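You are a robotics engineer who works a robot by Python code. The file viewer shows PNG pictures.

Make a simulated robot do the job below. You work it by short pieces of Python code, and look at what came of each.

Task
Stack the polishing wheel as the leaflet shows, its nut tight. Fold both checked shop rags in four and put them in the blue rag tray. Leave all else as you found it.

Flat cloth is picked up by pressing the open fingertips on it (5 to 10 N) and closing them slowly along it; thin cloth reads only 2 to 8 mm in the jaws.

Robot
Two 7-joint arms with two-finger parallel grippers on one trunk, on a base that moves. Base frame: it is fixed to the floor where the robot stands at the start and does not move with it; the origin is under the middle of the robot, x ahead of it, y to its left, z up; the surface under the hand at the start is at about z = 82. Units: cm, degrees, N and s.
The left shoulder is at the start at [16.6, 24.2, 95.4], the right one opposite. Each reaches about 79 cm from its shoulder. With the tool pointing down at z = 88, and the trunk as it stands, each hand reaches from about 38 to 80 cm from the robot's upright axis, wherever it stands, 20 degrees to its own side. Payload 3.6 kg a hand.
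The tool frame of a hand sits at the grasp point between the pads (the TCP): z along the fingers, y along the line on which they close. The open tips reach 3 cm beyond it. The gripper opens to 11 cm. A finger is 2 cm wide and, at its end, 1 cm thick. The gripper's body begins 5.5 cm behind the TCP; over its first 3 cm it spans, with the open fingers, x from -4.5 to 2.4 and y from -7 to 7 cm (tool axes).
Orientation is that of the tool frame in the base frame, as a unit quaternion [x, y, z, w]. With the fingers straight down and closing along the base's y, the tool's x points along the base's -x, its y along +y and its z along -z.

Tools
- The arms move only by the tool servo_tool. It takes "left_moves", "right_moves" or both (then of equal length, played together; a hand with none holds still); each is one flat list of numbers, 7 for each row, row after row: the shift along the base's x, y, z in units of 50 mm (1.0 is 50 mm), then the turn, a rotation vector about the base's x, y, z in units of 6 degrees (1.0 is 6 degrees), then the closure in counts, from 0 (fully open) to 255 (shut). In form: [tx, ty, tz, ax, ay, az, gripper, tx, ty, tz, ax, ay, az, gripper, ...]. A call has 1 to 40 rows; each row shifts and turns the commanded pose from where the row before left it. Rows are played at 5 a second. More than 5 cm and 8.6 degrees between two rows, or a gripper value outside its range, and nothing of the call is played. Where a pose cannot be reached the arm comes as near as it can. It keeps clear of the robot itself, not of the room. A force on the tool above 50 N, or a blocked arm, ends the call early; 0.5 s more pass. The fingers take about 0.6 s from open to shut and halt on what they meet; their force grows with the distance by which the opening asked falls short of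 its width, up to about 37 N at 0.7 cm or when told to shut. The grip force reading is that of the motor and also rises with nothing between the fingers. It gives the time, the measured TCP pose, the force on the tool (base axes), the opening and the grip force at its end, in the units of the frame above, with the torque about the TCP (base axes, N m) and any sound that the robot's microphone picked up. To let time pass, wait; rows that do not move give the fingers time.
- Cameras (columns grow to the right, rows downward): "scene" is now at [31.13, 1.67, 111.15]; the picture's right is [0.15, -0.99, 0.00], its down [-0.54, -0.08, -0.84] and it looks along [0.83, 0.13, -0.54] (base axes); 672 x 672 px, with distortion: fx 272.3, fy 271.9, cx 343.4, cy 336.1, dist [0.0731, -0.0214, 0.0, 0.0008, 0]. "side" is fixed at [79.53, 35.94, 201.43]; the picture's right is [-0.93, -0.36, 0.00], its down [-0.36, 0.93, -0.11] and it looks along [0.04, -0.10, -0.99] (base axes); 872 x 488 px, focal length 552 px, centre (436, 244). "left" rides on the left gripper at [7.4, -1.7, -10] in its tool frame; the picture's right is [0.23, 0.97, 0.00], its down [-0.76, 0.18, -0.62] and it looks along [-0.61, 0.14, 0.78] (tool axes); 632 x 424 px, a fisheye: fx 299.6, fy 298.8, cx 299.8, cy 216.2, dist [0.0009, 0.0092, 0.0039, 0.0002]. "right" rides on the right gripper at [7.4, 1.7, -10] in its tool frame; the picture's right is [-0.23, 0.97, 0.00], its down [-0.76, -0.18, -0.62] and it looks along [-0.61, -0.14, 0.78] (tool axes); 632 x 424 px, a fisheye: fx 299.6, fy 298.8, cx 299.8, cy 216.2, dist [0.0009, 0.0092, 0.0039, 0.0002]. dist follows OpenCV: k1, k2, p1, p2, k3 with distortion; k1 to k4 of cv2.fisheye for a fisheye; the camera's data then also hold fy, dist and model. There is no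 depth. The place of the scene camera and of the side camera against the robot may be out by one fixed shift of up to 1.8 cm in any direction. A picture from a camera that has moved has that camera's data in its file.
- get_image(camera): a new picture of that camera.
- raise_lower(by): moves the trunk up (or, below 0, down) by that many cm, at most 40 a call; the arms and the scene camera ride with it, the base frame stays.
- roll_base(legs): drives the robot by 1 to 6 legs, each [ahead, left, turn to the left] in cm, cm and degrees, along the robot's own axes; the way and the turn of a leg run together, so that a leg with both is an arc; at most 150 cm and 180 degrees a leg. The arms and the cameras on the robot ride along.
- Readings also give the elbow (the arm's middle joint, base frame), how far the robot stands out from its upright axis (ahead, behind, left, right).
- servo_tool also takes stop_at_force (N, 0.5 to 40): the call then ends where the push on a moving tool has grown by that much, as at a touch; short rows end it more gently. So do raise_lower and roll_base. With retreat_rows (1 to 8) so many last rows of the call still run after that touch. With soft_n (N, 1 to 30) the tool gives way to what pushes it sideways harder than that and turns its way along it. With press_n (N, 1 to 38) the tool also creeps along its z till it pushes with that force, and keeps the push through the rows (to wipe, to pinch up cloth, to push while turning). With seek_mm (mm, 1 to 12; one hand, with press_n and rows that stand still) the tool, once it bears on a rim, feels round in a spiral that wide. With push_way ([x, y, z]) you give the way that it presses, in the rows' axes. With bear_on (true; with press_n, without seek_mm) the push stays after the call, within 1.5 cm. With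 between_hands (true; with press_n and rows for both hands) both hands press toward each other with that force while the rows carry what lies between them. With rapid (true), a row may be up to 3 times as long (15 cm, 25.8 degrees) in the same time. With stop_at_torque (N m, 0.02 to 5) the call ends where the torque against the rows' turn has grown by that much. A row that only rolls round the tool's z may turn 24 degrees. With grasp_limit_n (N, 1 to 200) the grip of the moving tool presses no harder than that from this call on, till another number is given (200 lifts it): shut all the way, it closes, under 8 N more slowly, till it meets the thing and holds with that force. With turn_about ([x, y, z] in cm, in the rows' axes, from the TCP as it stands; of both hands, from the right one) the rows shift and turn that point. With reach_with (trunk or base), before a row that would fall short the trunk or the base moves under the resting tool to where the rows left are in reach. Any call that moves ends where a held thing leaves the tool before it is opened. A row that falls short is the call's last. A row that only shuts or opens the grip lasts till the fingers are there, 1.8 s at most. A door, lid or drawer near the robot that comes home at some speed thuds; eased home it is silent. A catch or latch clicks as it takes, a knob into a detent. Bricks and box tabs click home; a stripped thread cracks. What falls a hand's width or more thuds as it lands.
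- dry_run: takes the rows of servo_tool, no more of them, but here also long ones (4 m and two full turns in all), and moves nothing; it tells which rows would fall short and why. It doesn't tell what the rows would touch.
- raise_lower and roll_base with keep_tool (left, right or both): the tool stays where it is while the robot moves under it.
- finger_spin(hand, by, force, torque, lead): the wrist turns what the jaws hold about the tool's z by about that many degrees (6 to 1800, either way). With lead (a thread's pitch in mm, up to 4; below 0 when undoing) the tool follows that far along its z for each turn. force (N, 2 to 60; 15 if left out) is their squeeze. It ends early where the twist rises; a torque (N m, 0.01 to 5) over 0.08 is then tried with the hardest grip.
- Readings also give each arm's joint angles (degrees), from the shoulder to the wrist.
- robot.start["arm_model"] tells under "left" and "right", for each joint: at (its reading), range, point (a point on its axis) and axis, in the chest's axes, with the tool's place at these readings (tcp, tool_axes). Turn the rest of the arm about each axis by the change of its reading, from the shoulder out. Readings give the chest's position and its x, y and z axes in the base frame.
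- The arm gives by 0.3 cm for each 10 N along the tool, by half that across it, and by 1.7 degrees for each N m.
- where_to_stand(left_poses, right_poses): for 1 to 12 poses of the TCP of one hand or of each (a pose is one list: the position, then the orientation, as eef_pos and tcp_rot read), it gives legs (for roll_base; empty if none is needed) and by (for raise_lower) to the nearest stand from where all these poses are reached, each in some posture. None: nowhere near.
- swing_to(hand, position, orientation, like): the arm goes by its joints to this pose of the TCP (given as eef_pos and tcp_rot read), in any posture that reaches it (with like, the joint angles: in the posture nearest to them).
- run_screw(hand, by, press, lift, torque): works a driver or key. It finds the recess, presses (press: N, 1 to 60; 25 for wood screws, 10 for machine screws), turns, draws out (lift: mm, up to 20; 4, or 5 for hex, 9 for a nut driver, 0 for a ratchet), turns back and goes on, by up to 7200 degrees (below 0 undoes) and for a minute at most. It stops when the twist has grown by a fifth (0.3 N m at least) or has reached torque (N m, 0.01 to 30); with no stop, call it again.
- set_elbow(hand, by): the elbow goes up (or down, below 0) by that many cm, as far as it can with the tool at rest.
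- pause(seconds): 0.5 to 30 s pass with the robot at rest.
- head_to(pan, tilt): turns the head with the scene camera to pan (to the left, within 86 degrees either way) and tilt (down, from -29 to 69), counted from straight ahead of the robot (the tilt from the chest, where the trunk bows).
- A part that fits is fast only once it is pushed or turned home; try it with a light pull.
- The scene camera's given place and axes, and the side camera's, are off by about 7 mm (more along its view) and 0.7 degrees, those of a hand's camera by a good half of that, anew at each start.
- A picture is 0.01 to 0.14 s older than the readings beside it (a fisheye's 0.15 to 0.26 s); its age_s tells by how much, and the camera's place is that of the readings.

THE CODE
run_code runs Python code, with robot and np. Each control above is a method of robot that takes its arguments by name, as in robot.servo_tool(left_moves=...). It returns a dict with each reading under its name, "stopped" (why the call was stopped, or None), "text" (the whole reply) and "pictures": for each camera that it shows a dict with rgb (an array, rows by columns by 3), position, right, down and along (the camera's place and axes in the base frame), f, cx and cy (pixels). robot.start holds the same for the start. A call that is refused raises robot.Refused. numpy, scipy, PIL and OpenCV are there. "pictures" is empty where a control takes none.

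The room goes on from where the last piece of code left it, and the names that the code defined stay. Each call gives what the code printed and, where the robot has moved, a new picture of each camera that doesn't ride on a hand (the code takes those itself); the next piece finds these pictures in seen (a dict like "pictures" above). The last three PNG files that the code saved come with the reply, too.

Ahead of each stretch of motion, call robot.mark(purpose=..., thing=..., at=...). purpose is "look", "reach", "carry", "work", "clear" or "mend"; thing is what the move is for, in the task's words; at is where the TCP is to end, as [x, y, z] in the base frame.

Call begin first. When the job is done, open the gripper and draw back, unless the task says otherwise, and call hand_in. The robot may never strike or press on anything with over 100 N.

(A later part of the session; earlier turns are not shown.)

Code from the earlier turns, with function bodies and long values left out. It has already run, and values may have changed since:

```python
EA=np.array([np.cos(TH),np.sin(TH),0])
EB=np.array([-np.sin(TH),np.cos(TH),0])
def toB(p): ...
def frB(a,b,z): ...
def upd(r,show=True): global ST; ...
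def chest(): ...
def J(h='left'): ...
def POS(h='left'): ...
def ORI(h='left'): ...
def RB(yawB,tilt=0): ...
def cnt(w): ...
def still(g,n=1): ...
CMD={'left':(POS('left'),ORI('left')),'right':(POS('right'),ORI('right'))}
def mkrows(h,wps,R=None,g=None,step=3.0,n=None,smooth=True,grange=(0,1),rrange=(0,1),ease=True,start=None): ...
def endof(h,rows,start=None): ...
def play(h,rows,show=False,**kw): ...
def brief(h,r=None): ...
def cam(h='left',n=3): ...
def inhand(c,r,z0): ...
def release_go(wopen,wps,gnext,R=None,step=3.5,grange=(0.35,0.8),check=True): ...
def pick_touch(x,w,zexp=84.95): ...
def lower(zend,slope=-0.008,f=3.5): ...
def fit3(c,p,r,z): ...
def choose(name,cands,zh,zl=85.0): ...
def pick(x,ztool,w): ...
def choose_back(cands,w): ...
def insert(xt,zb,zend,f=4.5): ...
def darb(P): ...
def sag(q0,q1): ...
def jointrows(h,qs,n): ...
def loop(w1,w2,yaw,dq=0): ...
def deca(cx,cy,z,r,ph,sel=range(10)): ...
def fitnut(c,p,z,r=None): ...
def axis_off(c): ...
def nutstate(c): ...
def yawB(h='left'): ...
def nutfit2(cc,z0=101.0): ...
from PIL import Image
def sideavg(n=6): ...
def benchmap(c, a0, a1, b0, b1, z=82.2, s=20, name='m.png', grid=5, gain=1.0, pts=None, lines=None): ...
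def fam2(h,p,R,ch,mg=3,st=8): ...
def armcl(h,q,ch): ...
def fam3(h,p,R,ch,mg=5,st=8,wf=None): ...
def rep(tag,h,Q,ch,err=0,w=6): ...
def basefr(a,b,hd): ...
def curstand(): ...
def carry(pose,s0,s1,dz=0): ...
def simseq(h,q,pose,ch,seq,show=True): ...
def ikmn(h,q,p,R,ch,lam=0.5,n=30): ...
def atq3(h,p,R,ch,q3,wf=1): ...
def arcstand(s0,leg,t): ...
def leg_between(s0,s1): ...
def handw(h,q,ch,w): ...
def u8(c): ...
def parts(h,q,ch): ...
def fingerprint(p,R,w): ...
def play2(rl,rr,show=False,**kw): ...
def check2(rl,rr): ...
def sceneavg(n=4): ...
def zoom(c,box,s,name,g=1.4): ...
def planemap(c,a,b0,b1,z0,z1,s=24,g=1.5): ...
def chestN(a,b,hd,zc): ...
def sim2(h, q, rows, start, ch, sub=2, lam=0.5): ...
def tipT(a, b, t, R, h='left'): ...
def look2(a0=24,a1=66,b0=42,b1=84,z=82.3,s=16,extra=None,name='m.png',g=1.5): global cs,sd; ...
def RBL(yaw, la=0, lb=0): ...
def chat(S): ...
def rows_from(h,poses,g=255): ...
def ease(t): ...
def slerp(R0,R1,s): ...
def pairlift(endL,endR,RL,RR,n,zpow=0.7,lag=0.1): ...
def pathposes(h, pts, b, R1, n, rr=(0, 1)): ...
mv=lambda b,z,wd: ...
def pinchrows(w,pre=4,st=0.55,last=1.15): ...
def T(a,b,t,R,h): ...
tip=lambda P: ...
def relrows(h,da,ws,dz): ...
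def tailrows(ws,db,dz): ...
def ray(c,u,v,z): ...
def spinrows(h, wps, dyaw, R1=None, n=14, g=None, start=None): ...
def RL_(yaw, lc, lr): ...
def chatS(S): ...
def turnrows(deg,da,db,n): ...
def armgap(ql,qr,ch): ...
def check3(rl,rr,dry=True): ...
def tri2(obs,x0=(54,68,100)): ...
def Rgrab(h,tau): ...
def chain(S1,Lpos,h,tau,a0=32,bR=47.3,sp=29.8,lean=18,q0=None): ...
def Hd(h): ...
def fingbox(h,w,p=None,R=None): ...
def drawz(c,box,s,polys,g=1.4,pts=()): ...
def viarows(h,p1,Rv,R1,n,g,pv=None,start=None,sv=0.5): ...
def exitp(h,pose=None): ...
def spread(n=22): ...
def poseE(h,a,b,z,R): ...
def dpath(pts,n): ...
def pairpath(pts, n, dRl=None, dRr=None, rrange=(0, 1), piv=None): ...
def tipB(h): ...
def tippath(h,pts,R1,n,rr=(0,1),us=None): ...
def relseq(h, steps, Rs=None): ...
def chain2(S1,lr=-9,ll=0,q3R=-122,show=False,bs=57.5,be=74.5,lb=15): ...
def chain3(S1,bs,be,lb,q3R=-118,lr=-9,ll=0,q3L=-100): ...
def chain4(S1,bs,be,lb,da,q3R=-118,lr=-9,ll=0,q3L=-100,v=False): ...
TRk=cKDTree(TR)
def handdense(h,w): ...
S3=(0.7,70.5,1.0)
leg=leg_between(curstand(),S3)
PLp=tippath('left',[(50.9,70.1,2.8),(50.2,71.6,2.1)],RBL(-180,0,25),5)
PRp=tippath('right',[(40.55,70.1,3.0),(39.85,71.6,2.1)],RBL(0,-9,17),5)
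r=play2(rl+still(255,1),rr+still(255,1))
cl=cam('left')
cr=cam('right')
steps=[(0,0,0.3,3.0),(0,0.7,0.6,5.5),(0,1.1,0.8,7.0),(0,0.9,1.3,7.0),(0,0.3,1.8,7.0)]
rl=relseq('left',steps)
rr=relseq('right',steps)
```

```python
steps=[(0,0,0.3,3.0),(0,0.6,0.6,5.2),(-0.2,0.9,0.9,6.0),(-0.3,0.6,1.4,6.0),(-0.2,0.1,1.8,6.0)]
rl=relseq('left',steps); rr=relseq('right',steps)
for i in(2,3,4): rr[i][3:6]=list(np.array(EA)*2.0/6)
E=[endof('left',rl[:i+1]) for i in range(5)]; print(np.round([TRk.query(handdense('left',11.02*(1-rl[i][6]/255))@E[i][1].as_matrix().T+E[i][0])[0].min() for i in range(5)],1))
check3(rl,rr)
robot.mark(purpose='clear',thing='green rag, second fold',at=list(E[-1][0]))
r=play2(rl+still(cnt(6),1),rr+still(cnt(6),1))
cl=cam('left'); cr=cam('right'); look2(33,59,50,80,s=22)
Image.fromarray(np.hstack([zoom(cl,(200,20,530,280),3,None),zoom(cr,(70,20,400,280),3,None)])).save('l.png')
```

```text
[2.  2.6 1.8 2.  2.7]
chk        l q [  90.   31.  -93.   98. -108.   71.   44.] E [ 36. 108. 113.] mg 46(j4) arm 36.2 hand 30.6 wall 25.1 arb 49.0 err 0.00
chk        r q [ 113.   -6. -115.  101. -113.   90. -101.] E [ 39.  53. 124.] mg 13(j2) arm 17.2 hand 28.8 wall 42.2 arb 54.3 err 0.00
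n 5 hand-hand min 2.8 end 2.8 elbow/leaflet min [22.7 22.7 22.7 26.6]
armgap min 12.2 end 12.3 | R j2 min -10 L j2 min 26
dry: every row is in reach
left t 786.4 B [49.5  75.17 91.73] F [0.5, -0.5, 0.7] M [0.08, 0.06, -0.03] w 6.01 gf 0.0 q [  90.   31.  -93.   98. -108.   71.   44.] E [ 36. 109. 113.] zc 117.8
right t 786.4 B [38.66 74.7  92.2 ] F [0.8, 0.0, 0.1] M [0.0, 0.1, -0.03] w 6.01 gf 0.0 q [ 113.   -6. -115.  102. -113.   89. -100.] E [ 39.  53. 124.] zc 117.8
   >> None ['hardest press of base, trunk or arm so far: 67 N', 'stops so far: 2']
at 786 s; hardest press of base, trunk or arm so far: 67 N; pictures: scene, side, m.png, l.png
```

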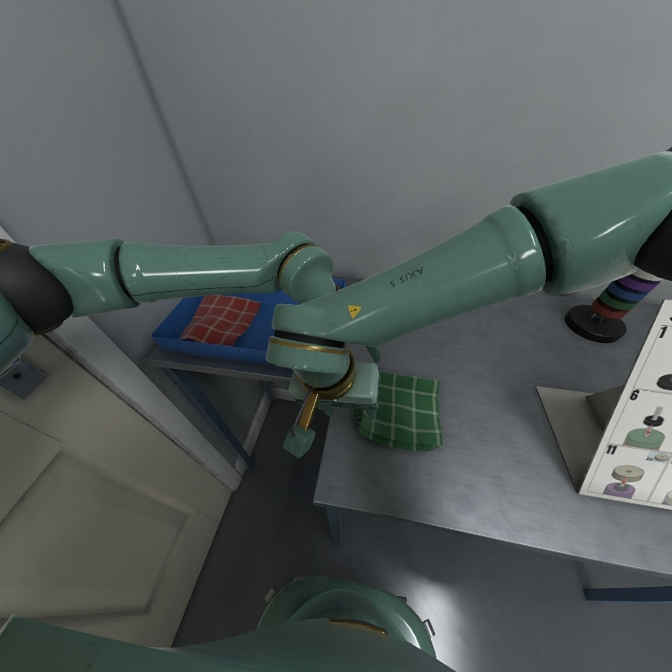

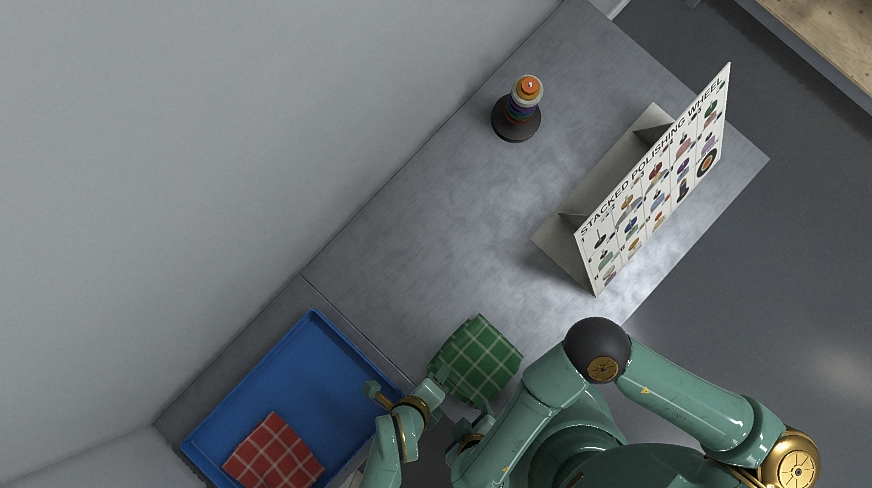

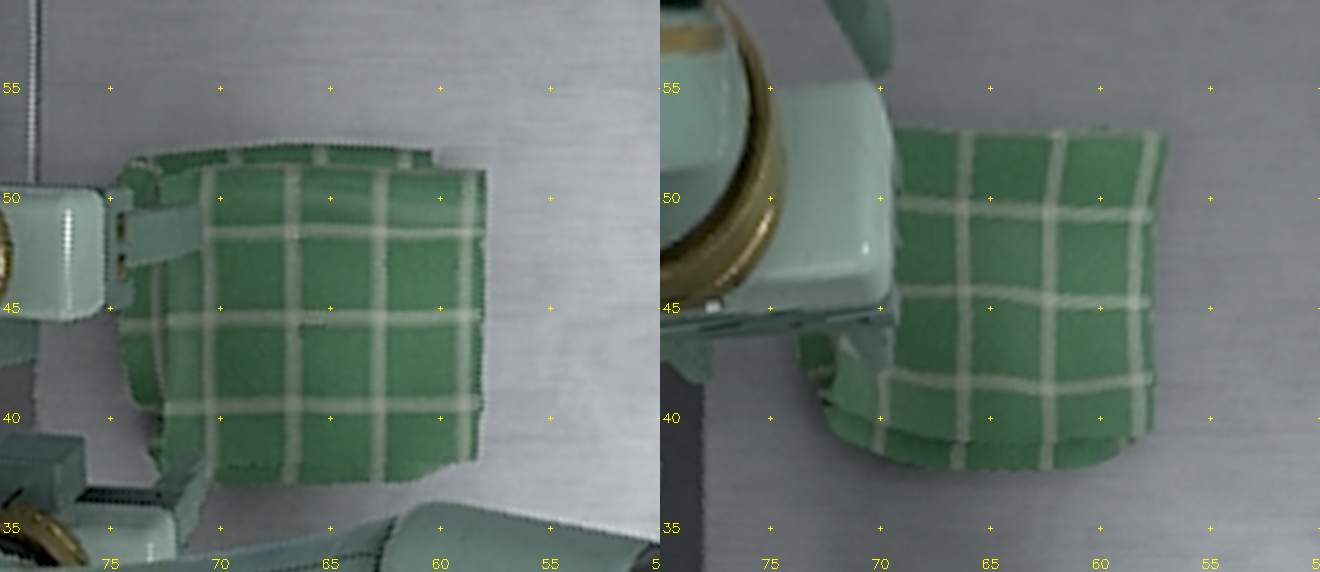

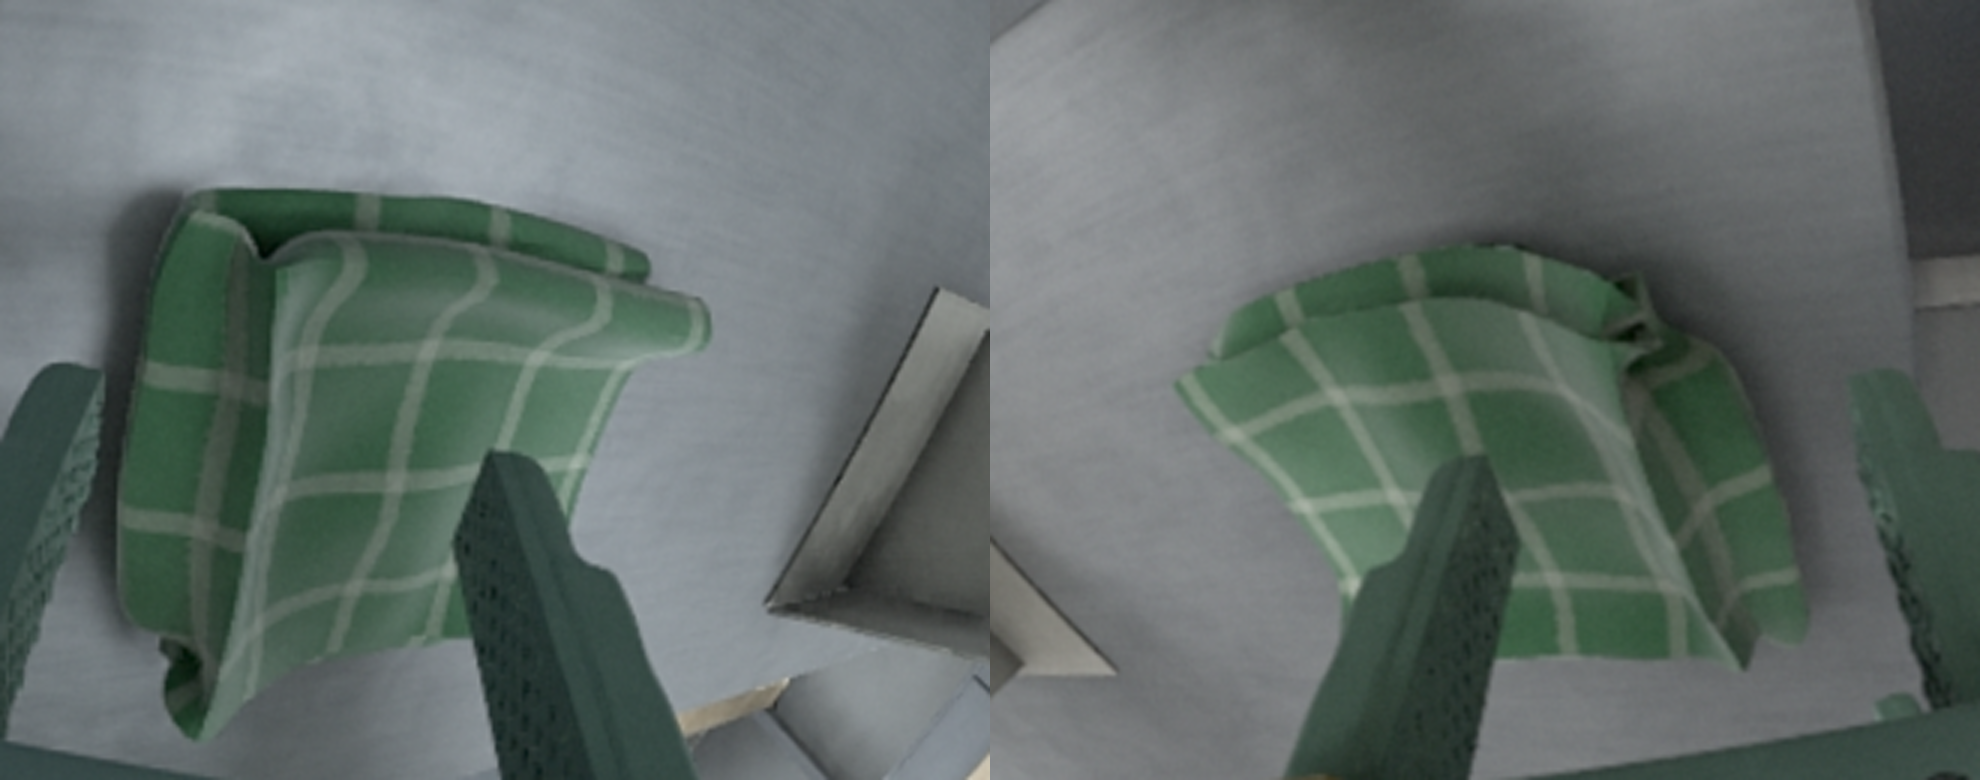

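```python
print('peak',tri2([(cl,(200+275/3,20+268/3)),(cr,(70+(1745-990)/3,20+668/3))],x0=(50,72,85)),tri2([(cl,(200+203/3,20+740/3)),(cr,(70+(1622-990)/3,20+375/3))],x0=(40,72,85)))
RT=RB(-180); WT=8.4
pT=tipT(44.8,66.3,7.0,RT)
rr=mkrows('right',[frB(36.5,70,98),frB(33,60,104),frB(32,51,107)],RBL(-20,-5,0),cnt(6),n=14)
rl=mkrows('left',[frB(50,74.5,95),frB(49,71,96.5),pT],RT,cnt(WT),n=14,rrange=(0.1,0.8))
check3(rl,rr)
```

```text
peak (array([51.1, 72.6, 85. ]), array([ 1.2,  0.2,  1.7, -0.8])) (array([39.3, 72.5, 86.4]), array([ 0.8,  0.1,  0.6, -0.3]))
chk        l q [ 101.    3. -104.   90. -115.   91.   58.] E [ 39.  94. 118.] mg 26(j2) arm 22.2 hand 20.7 wall 25.2 arb 43.9 err 0.00
chk        r q [ 135.   54. -106.  144. -101.   98. -104.] E [ 26.  23. 129.] mg 0(j4) arm 18.0 hand 15.9 wall 43.3 arb 46.2 err 0.49
n 14 hand-hand min 3.3 end 8.6 elbow/leaflet min [23.5 23.5 23.5 24.9]
armgap min 13.1 end 20.7 | R j2 min -5 L j2 min 3
dry: right hand would fall short: row 13 (row 13: joint 4 at its end (1 is at the shoulder); short by 0.9 cm and 1.0 degrees; the last pose is in reach with the trunk moved by -5.0 cm; with reach_with the robot looks for a place from which the rows are in reach)
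at 786 s; hardest press of base, trunk or arm so far: 67 N; pictures: scene, side
```

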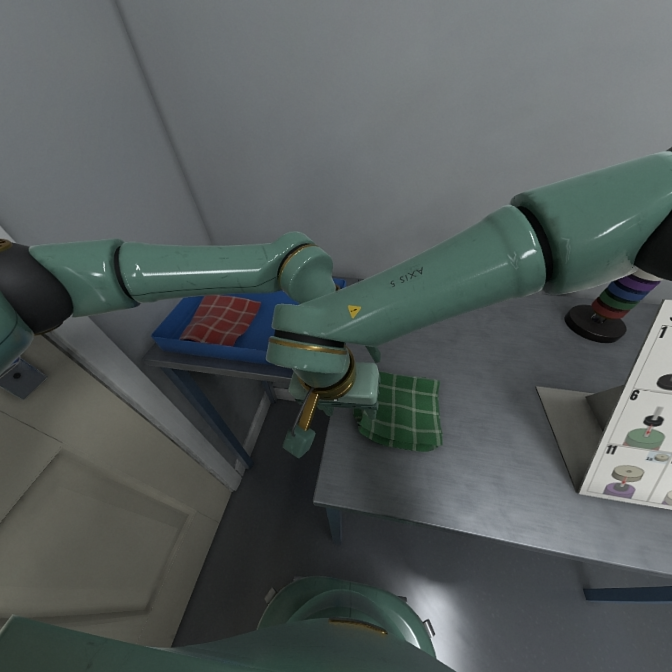

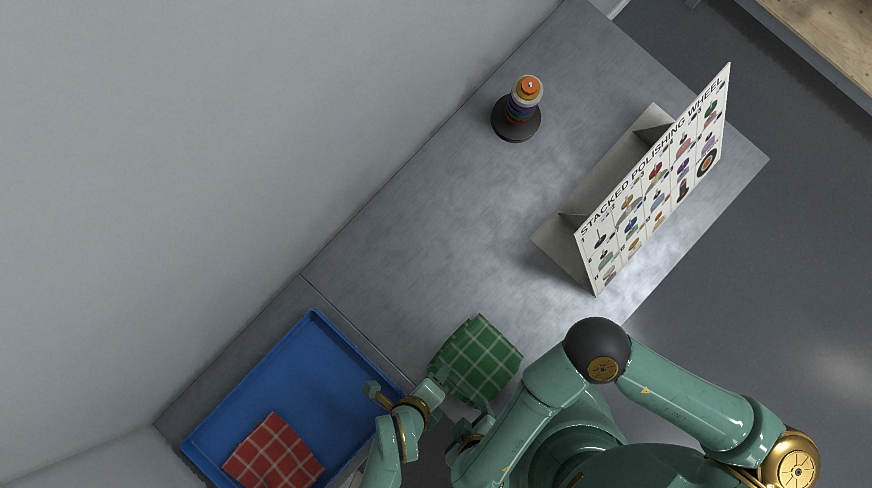

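```python
rr=mkrows('right',[frB(37.3,70,98),frB(36.5,60,103),frB(37.5,51,105)],RBL(-10,2,0),cnt(6),n=14)
g=check3(rl,rr)
Q=sim2('right',J('right'),rr,CMD['right'],chest())[0]; assert Q[:,3].max()<140 and g>10
robot.mark(purpose='reach',thing='folded green rag',at=list(tipT(44.8,66.3,0.4,RT)))
r=play2(rl,rr); print(parts('right',J('right'),chest()))
cl=cam('left'); cs=sceneavg(3); cr=cam('right')
fL=fingerprint(tipT(44.8,66.3,0,RT),RT,WT)
a=benchmap(u8(cl),34,57,54,79,z=82.7,s=32,name=None,gain=1.6,lines=fL); b=benchmap(u8(cs),34,57,54,79,z=82.7,s=32,name=None,gain=1.6,lines=fL)
Image.fromarray(np.hstack([a,b])).save('m.png')
zoom(cr,(330,60,632,330),4,'r.png',g=1.8)
```

```text
chk        l q [ 101.    3. -104.   90. -115.   91.   58.] E [ 39.  94. 118.] mg 26(j2) arm 22.2 hand 20.7 wall 25.2 arb 43.9 err 0.00
chk        r q [ 131.   50. -112.  131. -100.   96. -124.] E [ 28.  24. 128.] mg 13(j4) arm 17.2 hand 11.0 wall 42.6 arb 40.6 err 0.00
n 14 hand-hand min 3.2 end 5.1 elbow/leaflet min [23.4 23.4 23.4 22.4]
armgap min 13.0 end 17.1 | R j2 min -5 L j2 min 3
dry: every row is in reach
left t 789.6 B [44.74 66.32 91.88] F [0.2, -0.5, 0.9] M [0.08, 0.02, 0.0] w 8.42 gf 0.0 q [ 100.    3. -104.   90. -115.   91.   58.] E [ 39.  94. 118.] zc 117.8
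right t 789.6 B [ 37.5   51.   104.99] F [0.8, -0.1, 0.2] M [0.01, 0.1, -0.01] w 6.01 gf 0.1 q [ 131.   50. -112.  130. -100.   96. -124.] E [ 28.  24. 128.] zc 117.8
   >> None ['hardest press of base, trunk or arm so far: 67 N', 'stops so far: 2']
[29.9 29.9 25.6 22.4]
at 790 s; hardest press of base, trunk or arm so far: 67 N; pictures: scene, side, m.png, r.png
```

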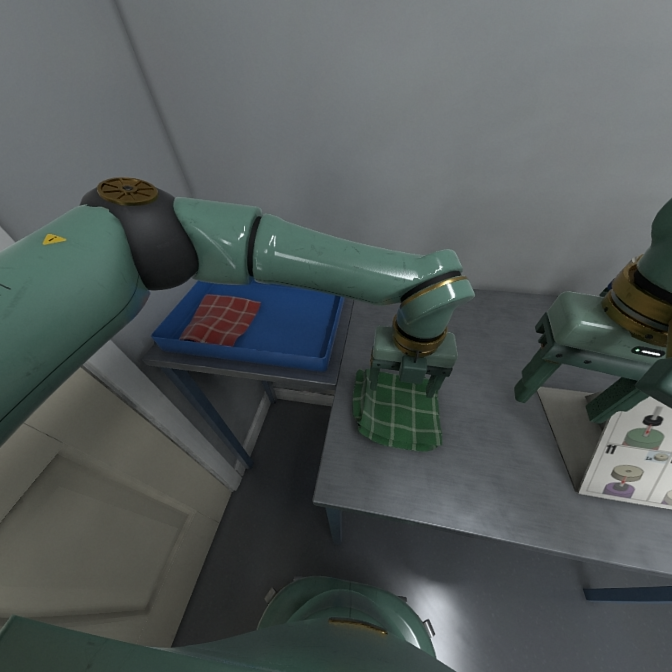

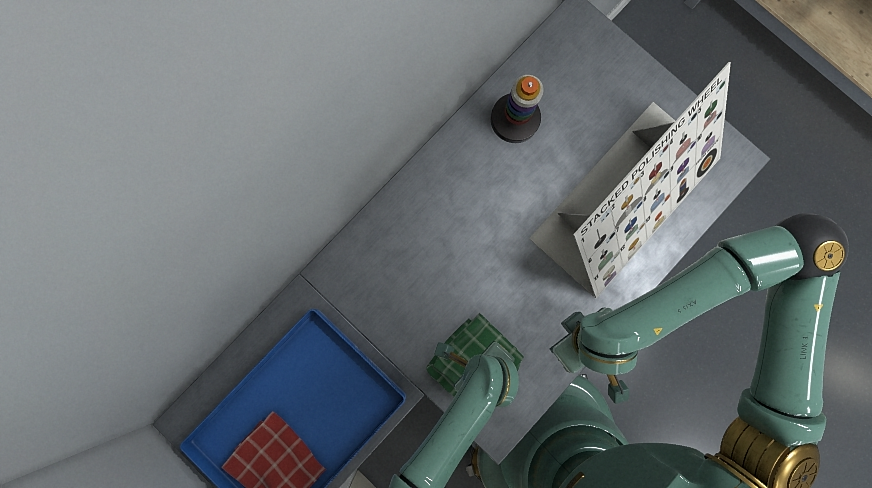

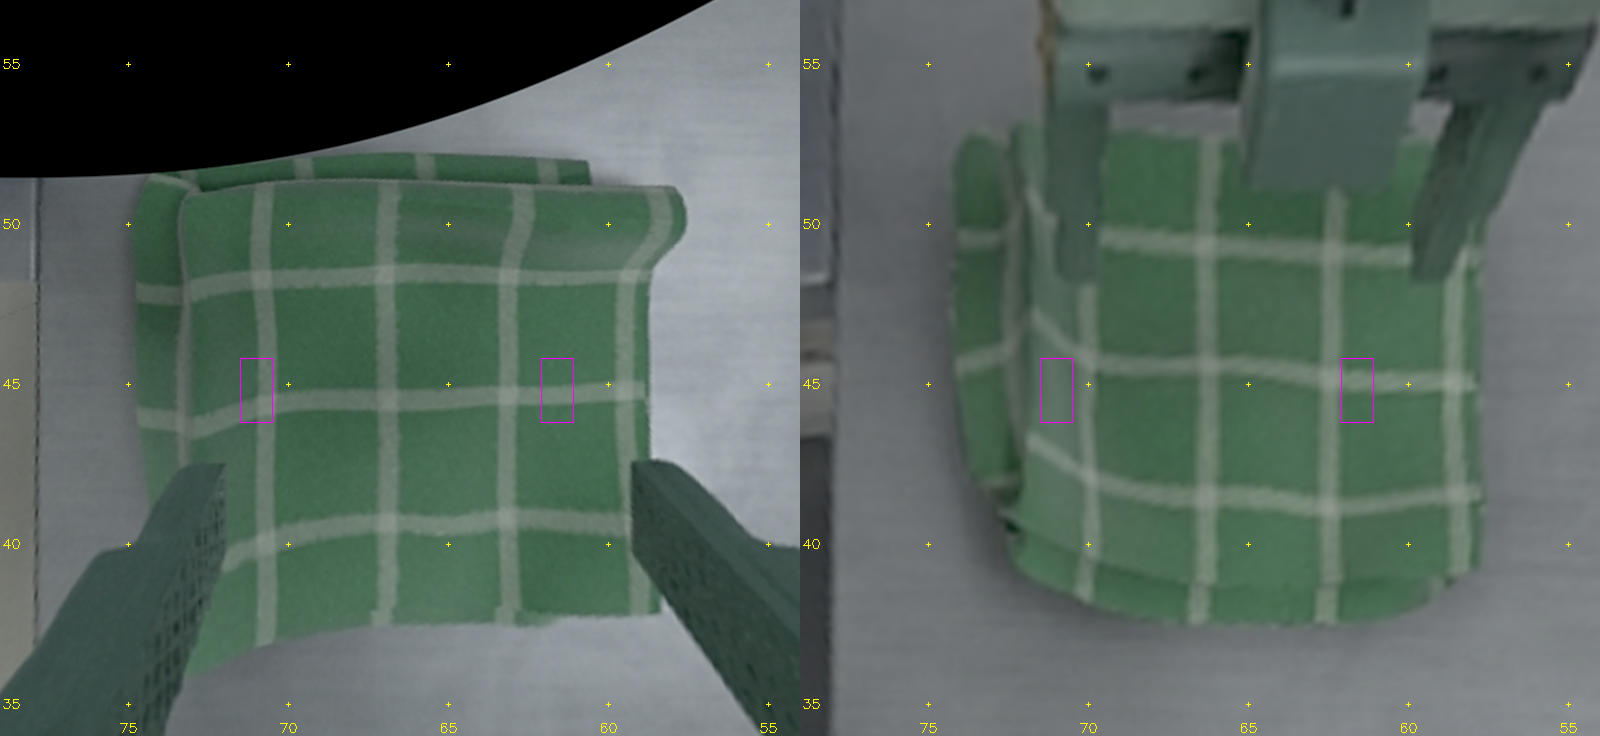

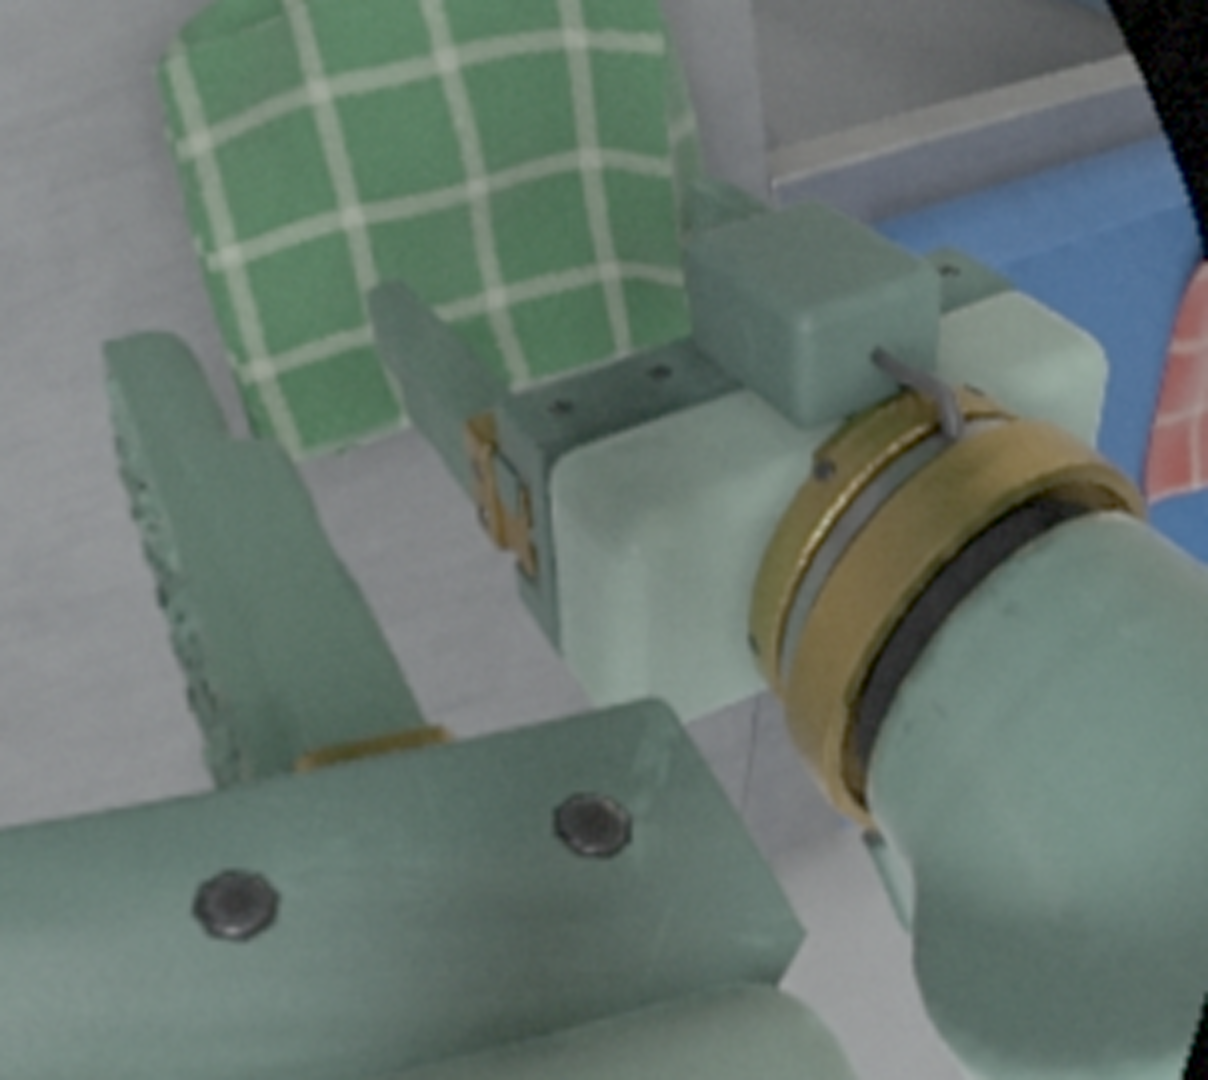

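```python
WT=8.0
r=play('left',mkrows('left',[tipT(44.9,66.8,1.0,RT)],RT,cnt(WT),n=5))
r=play('left',pinchrows(WT,5,0.7,1.7),press_n=8)
CMD['left']=(POS('left'),ORI('left'))
cl=cam('left'); cs=sceneavg(3); cr=cam('right')
Image.fromarray(np.hstack([zoom(cl,(130,40,470,290),3,None,g=1.7),zoom(cs,(345,345,470,470),6,None,g=1.7)])).save('l.png')
```

```text
left t 790.9 B [44.87 66.78 85.97] F [0.2, -0.5, 1.4] M [0.07, 0.03, 0.01] w 8.1 gf 0.0 q [  94.    3. -107.   86. -119.   86.   59.] E [ 39.  94. 114.] zc 117.8
   >> None ['hardest press of base, trunk or arm so far: 67 N', 'stops so far: 2']
left t 796.3 B [44.88 66.8  85.19] F [0.0, 0.6, 7.7] M [0.08, 0.03, -0.01] w 0.65 gf 21.9 q [  93.    3. -108.   86. -120.   85.   60.] E [ 39.  94. 114.] zc 117.84
   >> None ['hardest press of base, trunk or arm so far: 67 N', 'stops so far: 2']
at 797 s; hardest press of base, trunk or arm so far: 67 N; pictures: scene, side, l.png
```

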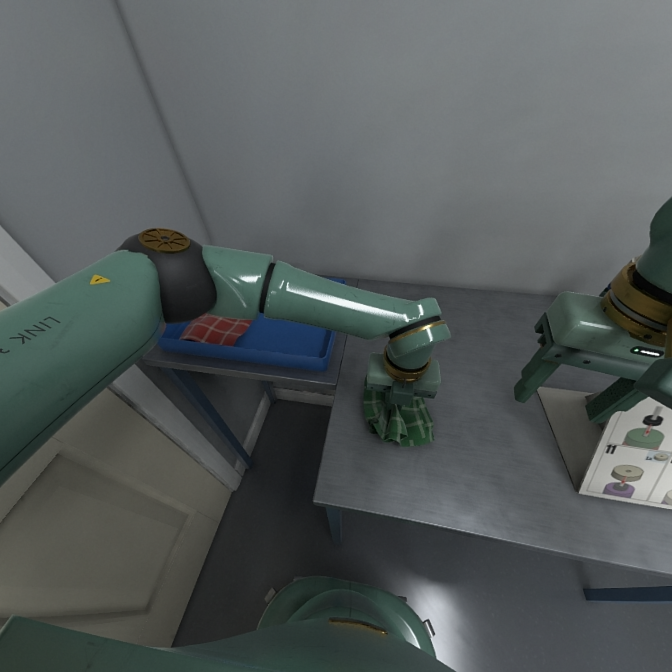

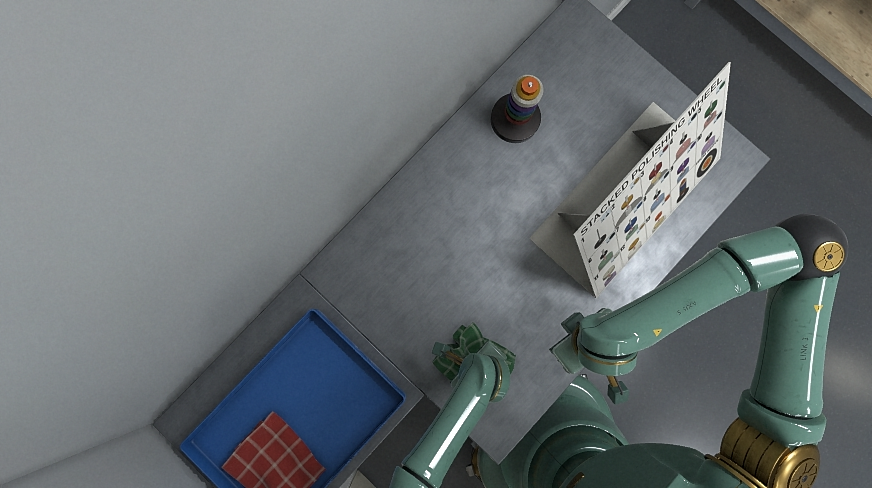

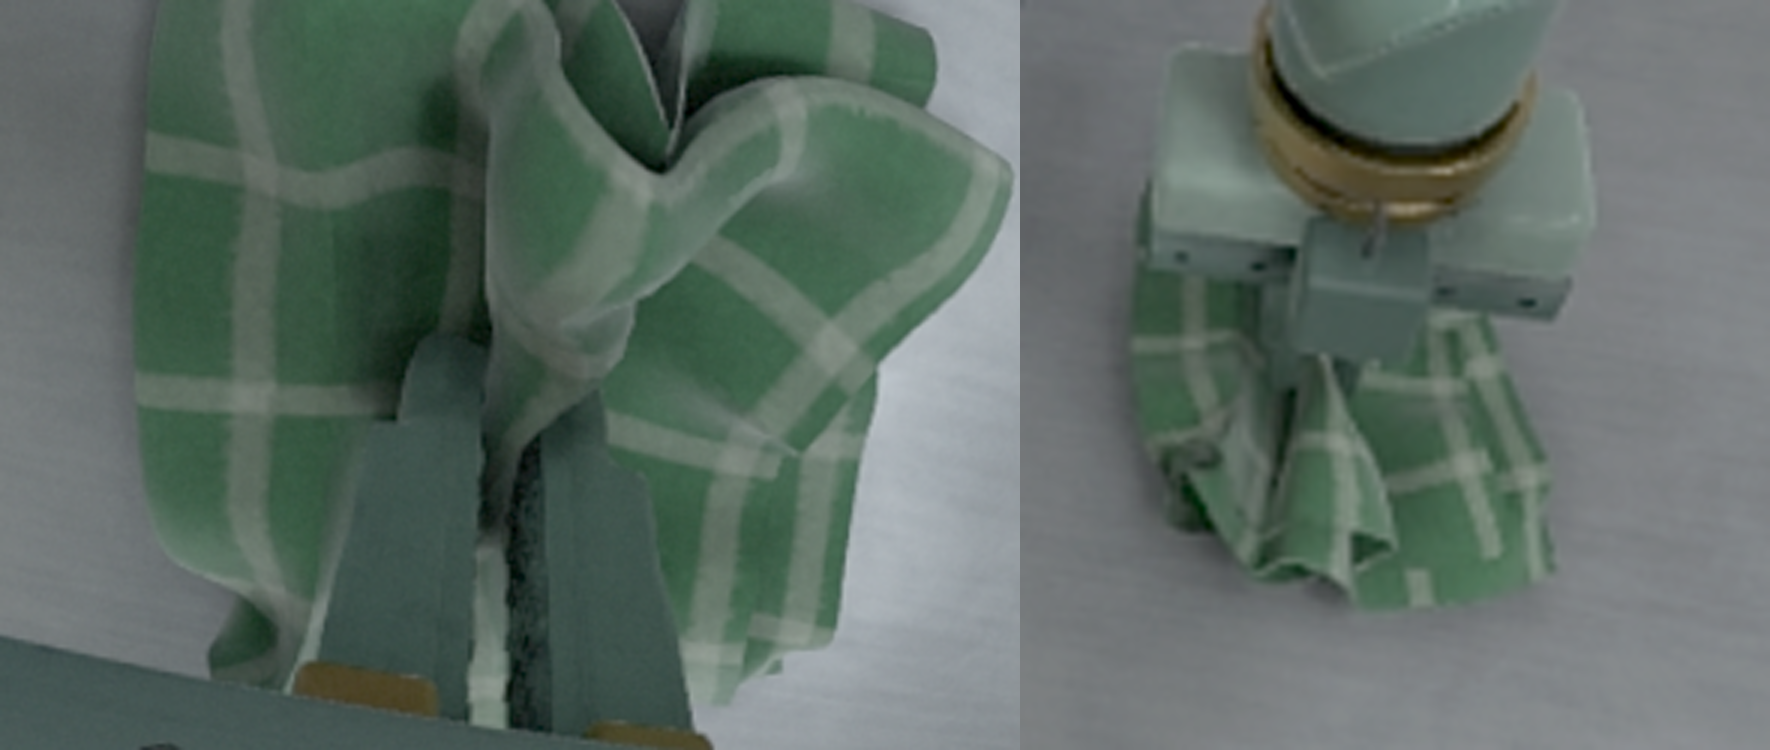

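```python
cl=cam('left',5); cs=sceneavg(5); cr=cam('right',4); sd=sideavg(5)
a=benchmap(u8(cl),34,57,56,78,z=82.7,s=34,name=None,gain=1.7); b=benchmap(u8(cs),34,57,56,78,z=82.7,s=34,name=None,gain=1.7)
Image.fromarray(np.hstack([a,b])).save('m.png')
Image.fromarray(np.hstack([zoom(cr,(350,30,520,200),5,None,g=1.8),zoom(sd,(420,310,526,416),8,None,g=1.6)[:848].repeat(1,0)[np.r_[0:848,847,847]]])).save('r.png')
zoom(cl,(140,0,500,300),4,'l.png',g=1.9)
```

```text
at 803 s; hardest press of base, trunk or arm so far: 67 N; pictures: m.png, r.png, l.png
```

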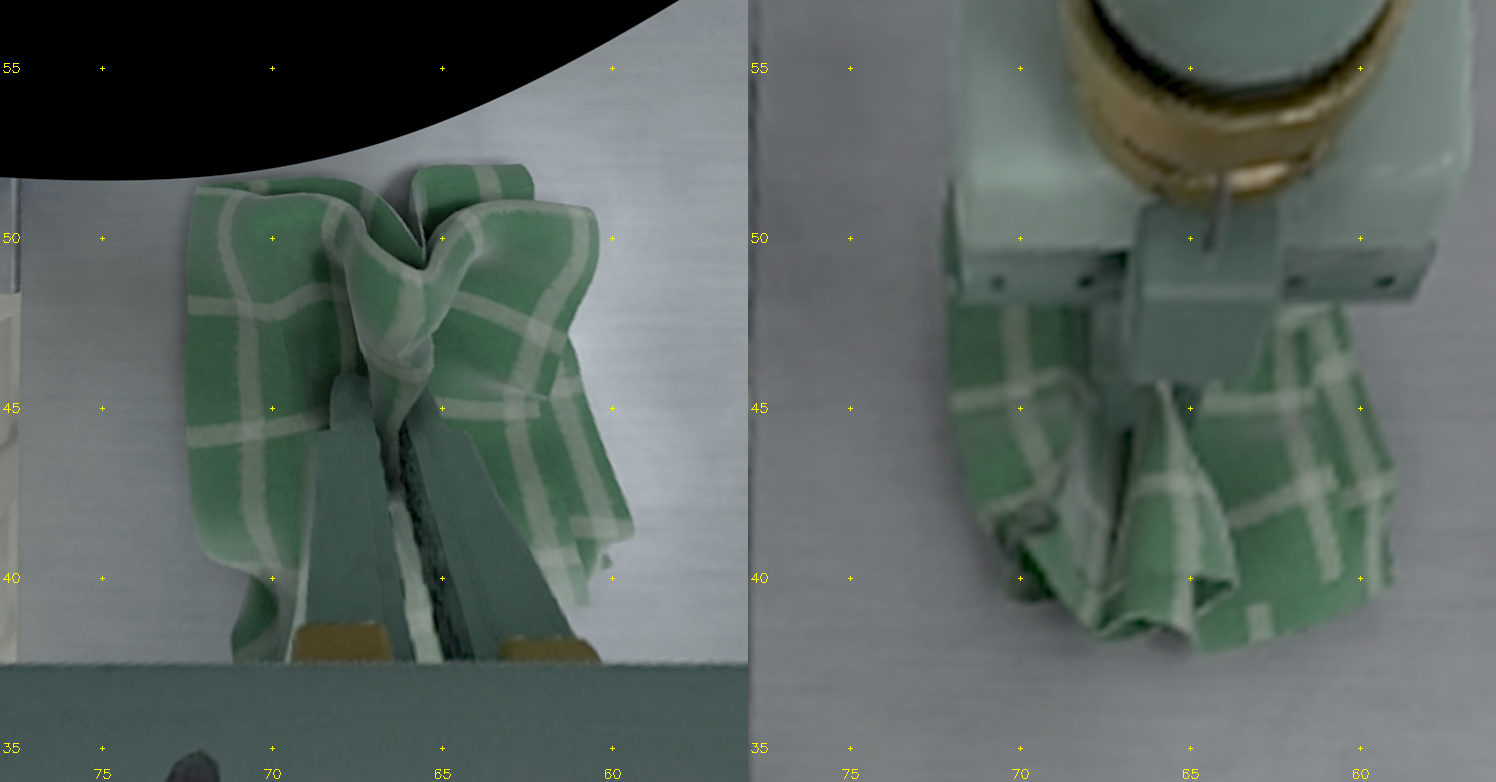

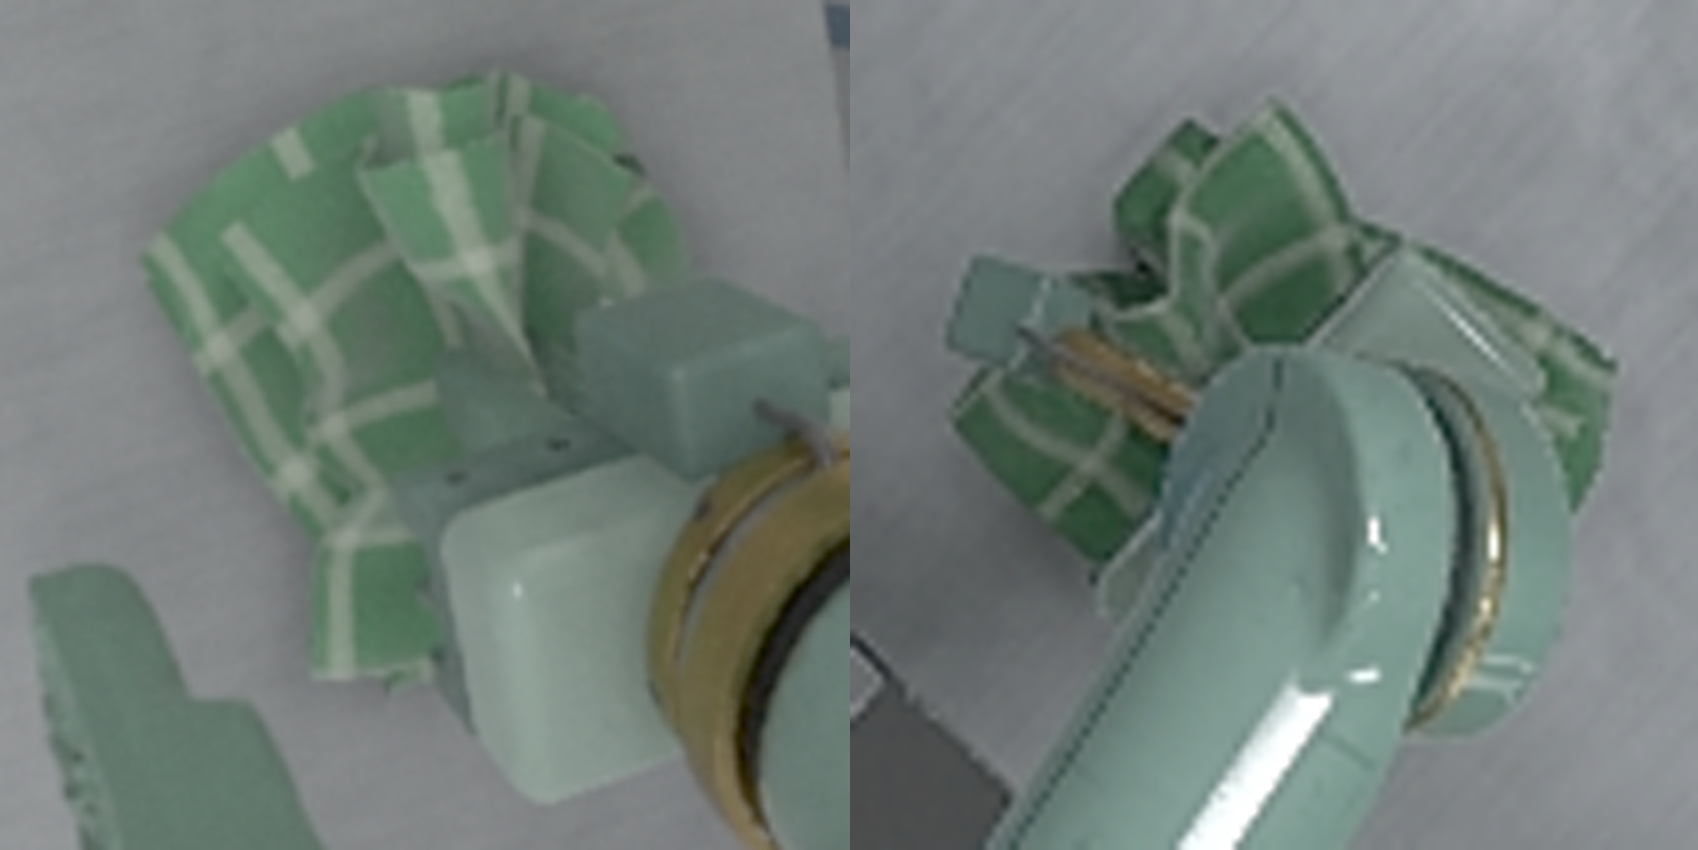

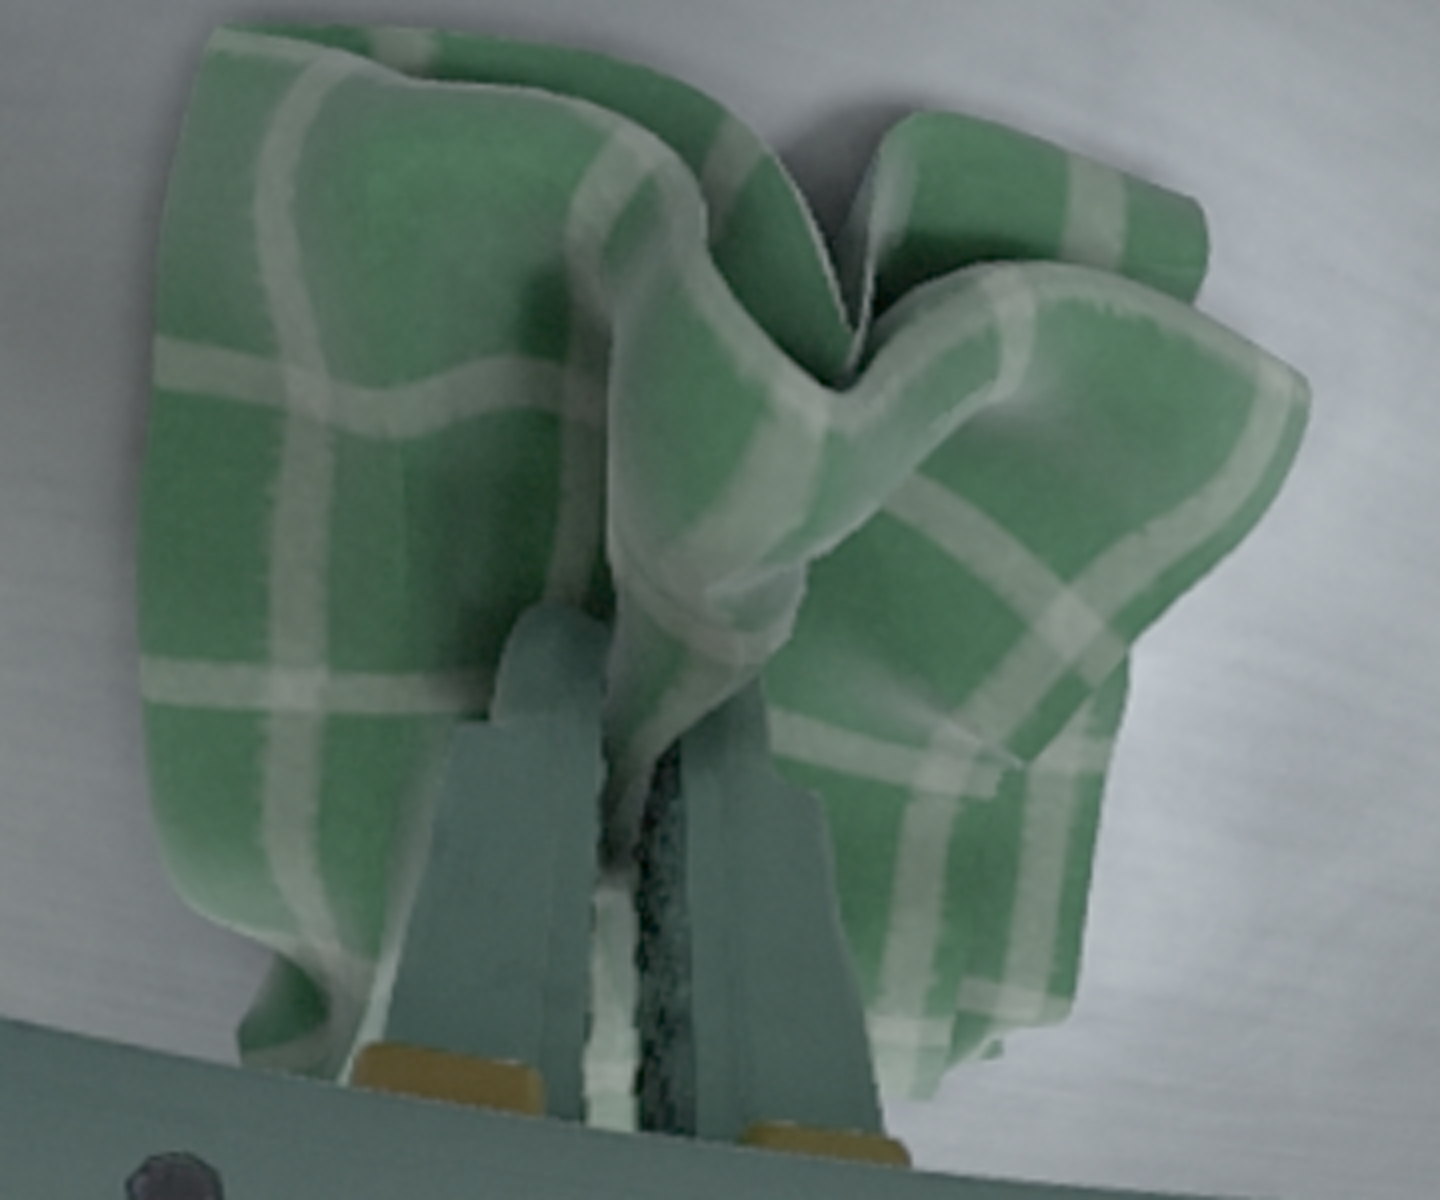

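```python
robot.mark(purpose='carry',thing='folded green rag',at=list(frB(61,91.3,86.3)))
r=play('left',mkrows('left',[POS('left')+[0,0,5.5]],None,255,n=6)+still(255,1))
cl=cam('left',3); cs=sceneavg(3); cr=cam('right',3)
Image.fromarray(np.hstack([zoom(cl,(150,0,470,270),3,None,g=1.8),zoom(cs,(340,330,475,465),6,None,g=1.8)])).save('l.png')
zoom(cr,(350,30,540,200),5,'r.png',g=1.8)
```

```text
left t 804.7 B [44.83 66.77 90.41] F [0.3, -0.5, 0.6] M [0.06, 0.04, 0.0] w 0.61 gf 21.3 q [  99.    4. -105.   90. -116.   90.   59.] E [ 39.  94. 117.] zc 117.83
   >> None ['hardest press of base, trunk or arm so far: 67 N', 'stops so far: 2']
at 805 s; hardest press of base, trunk or arm so far: 67 N; pictures: scene, side, l.png, r.png
```

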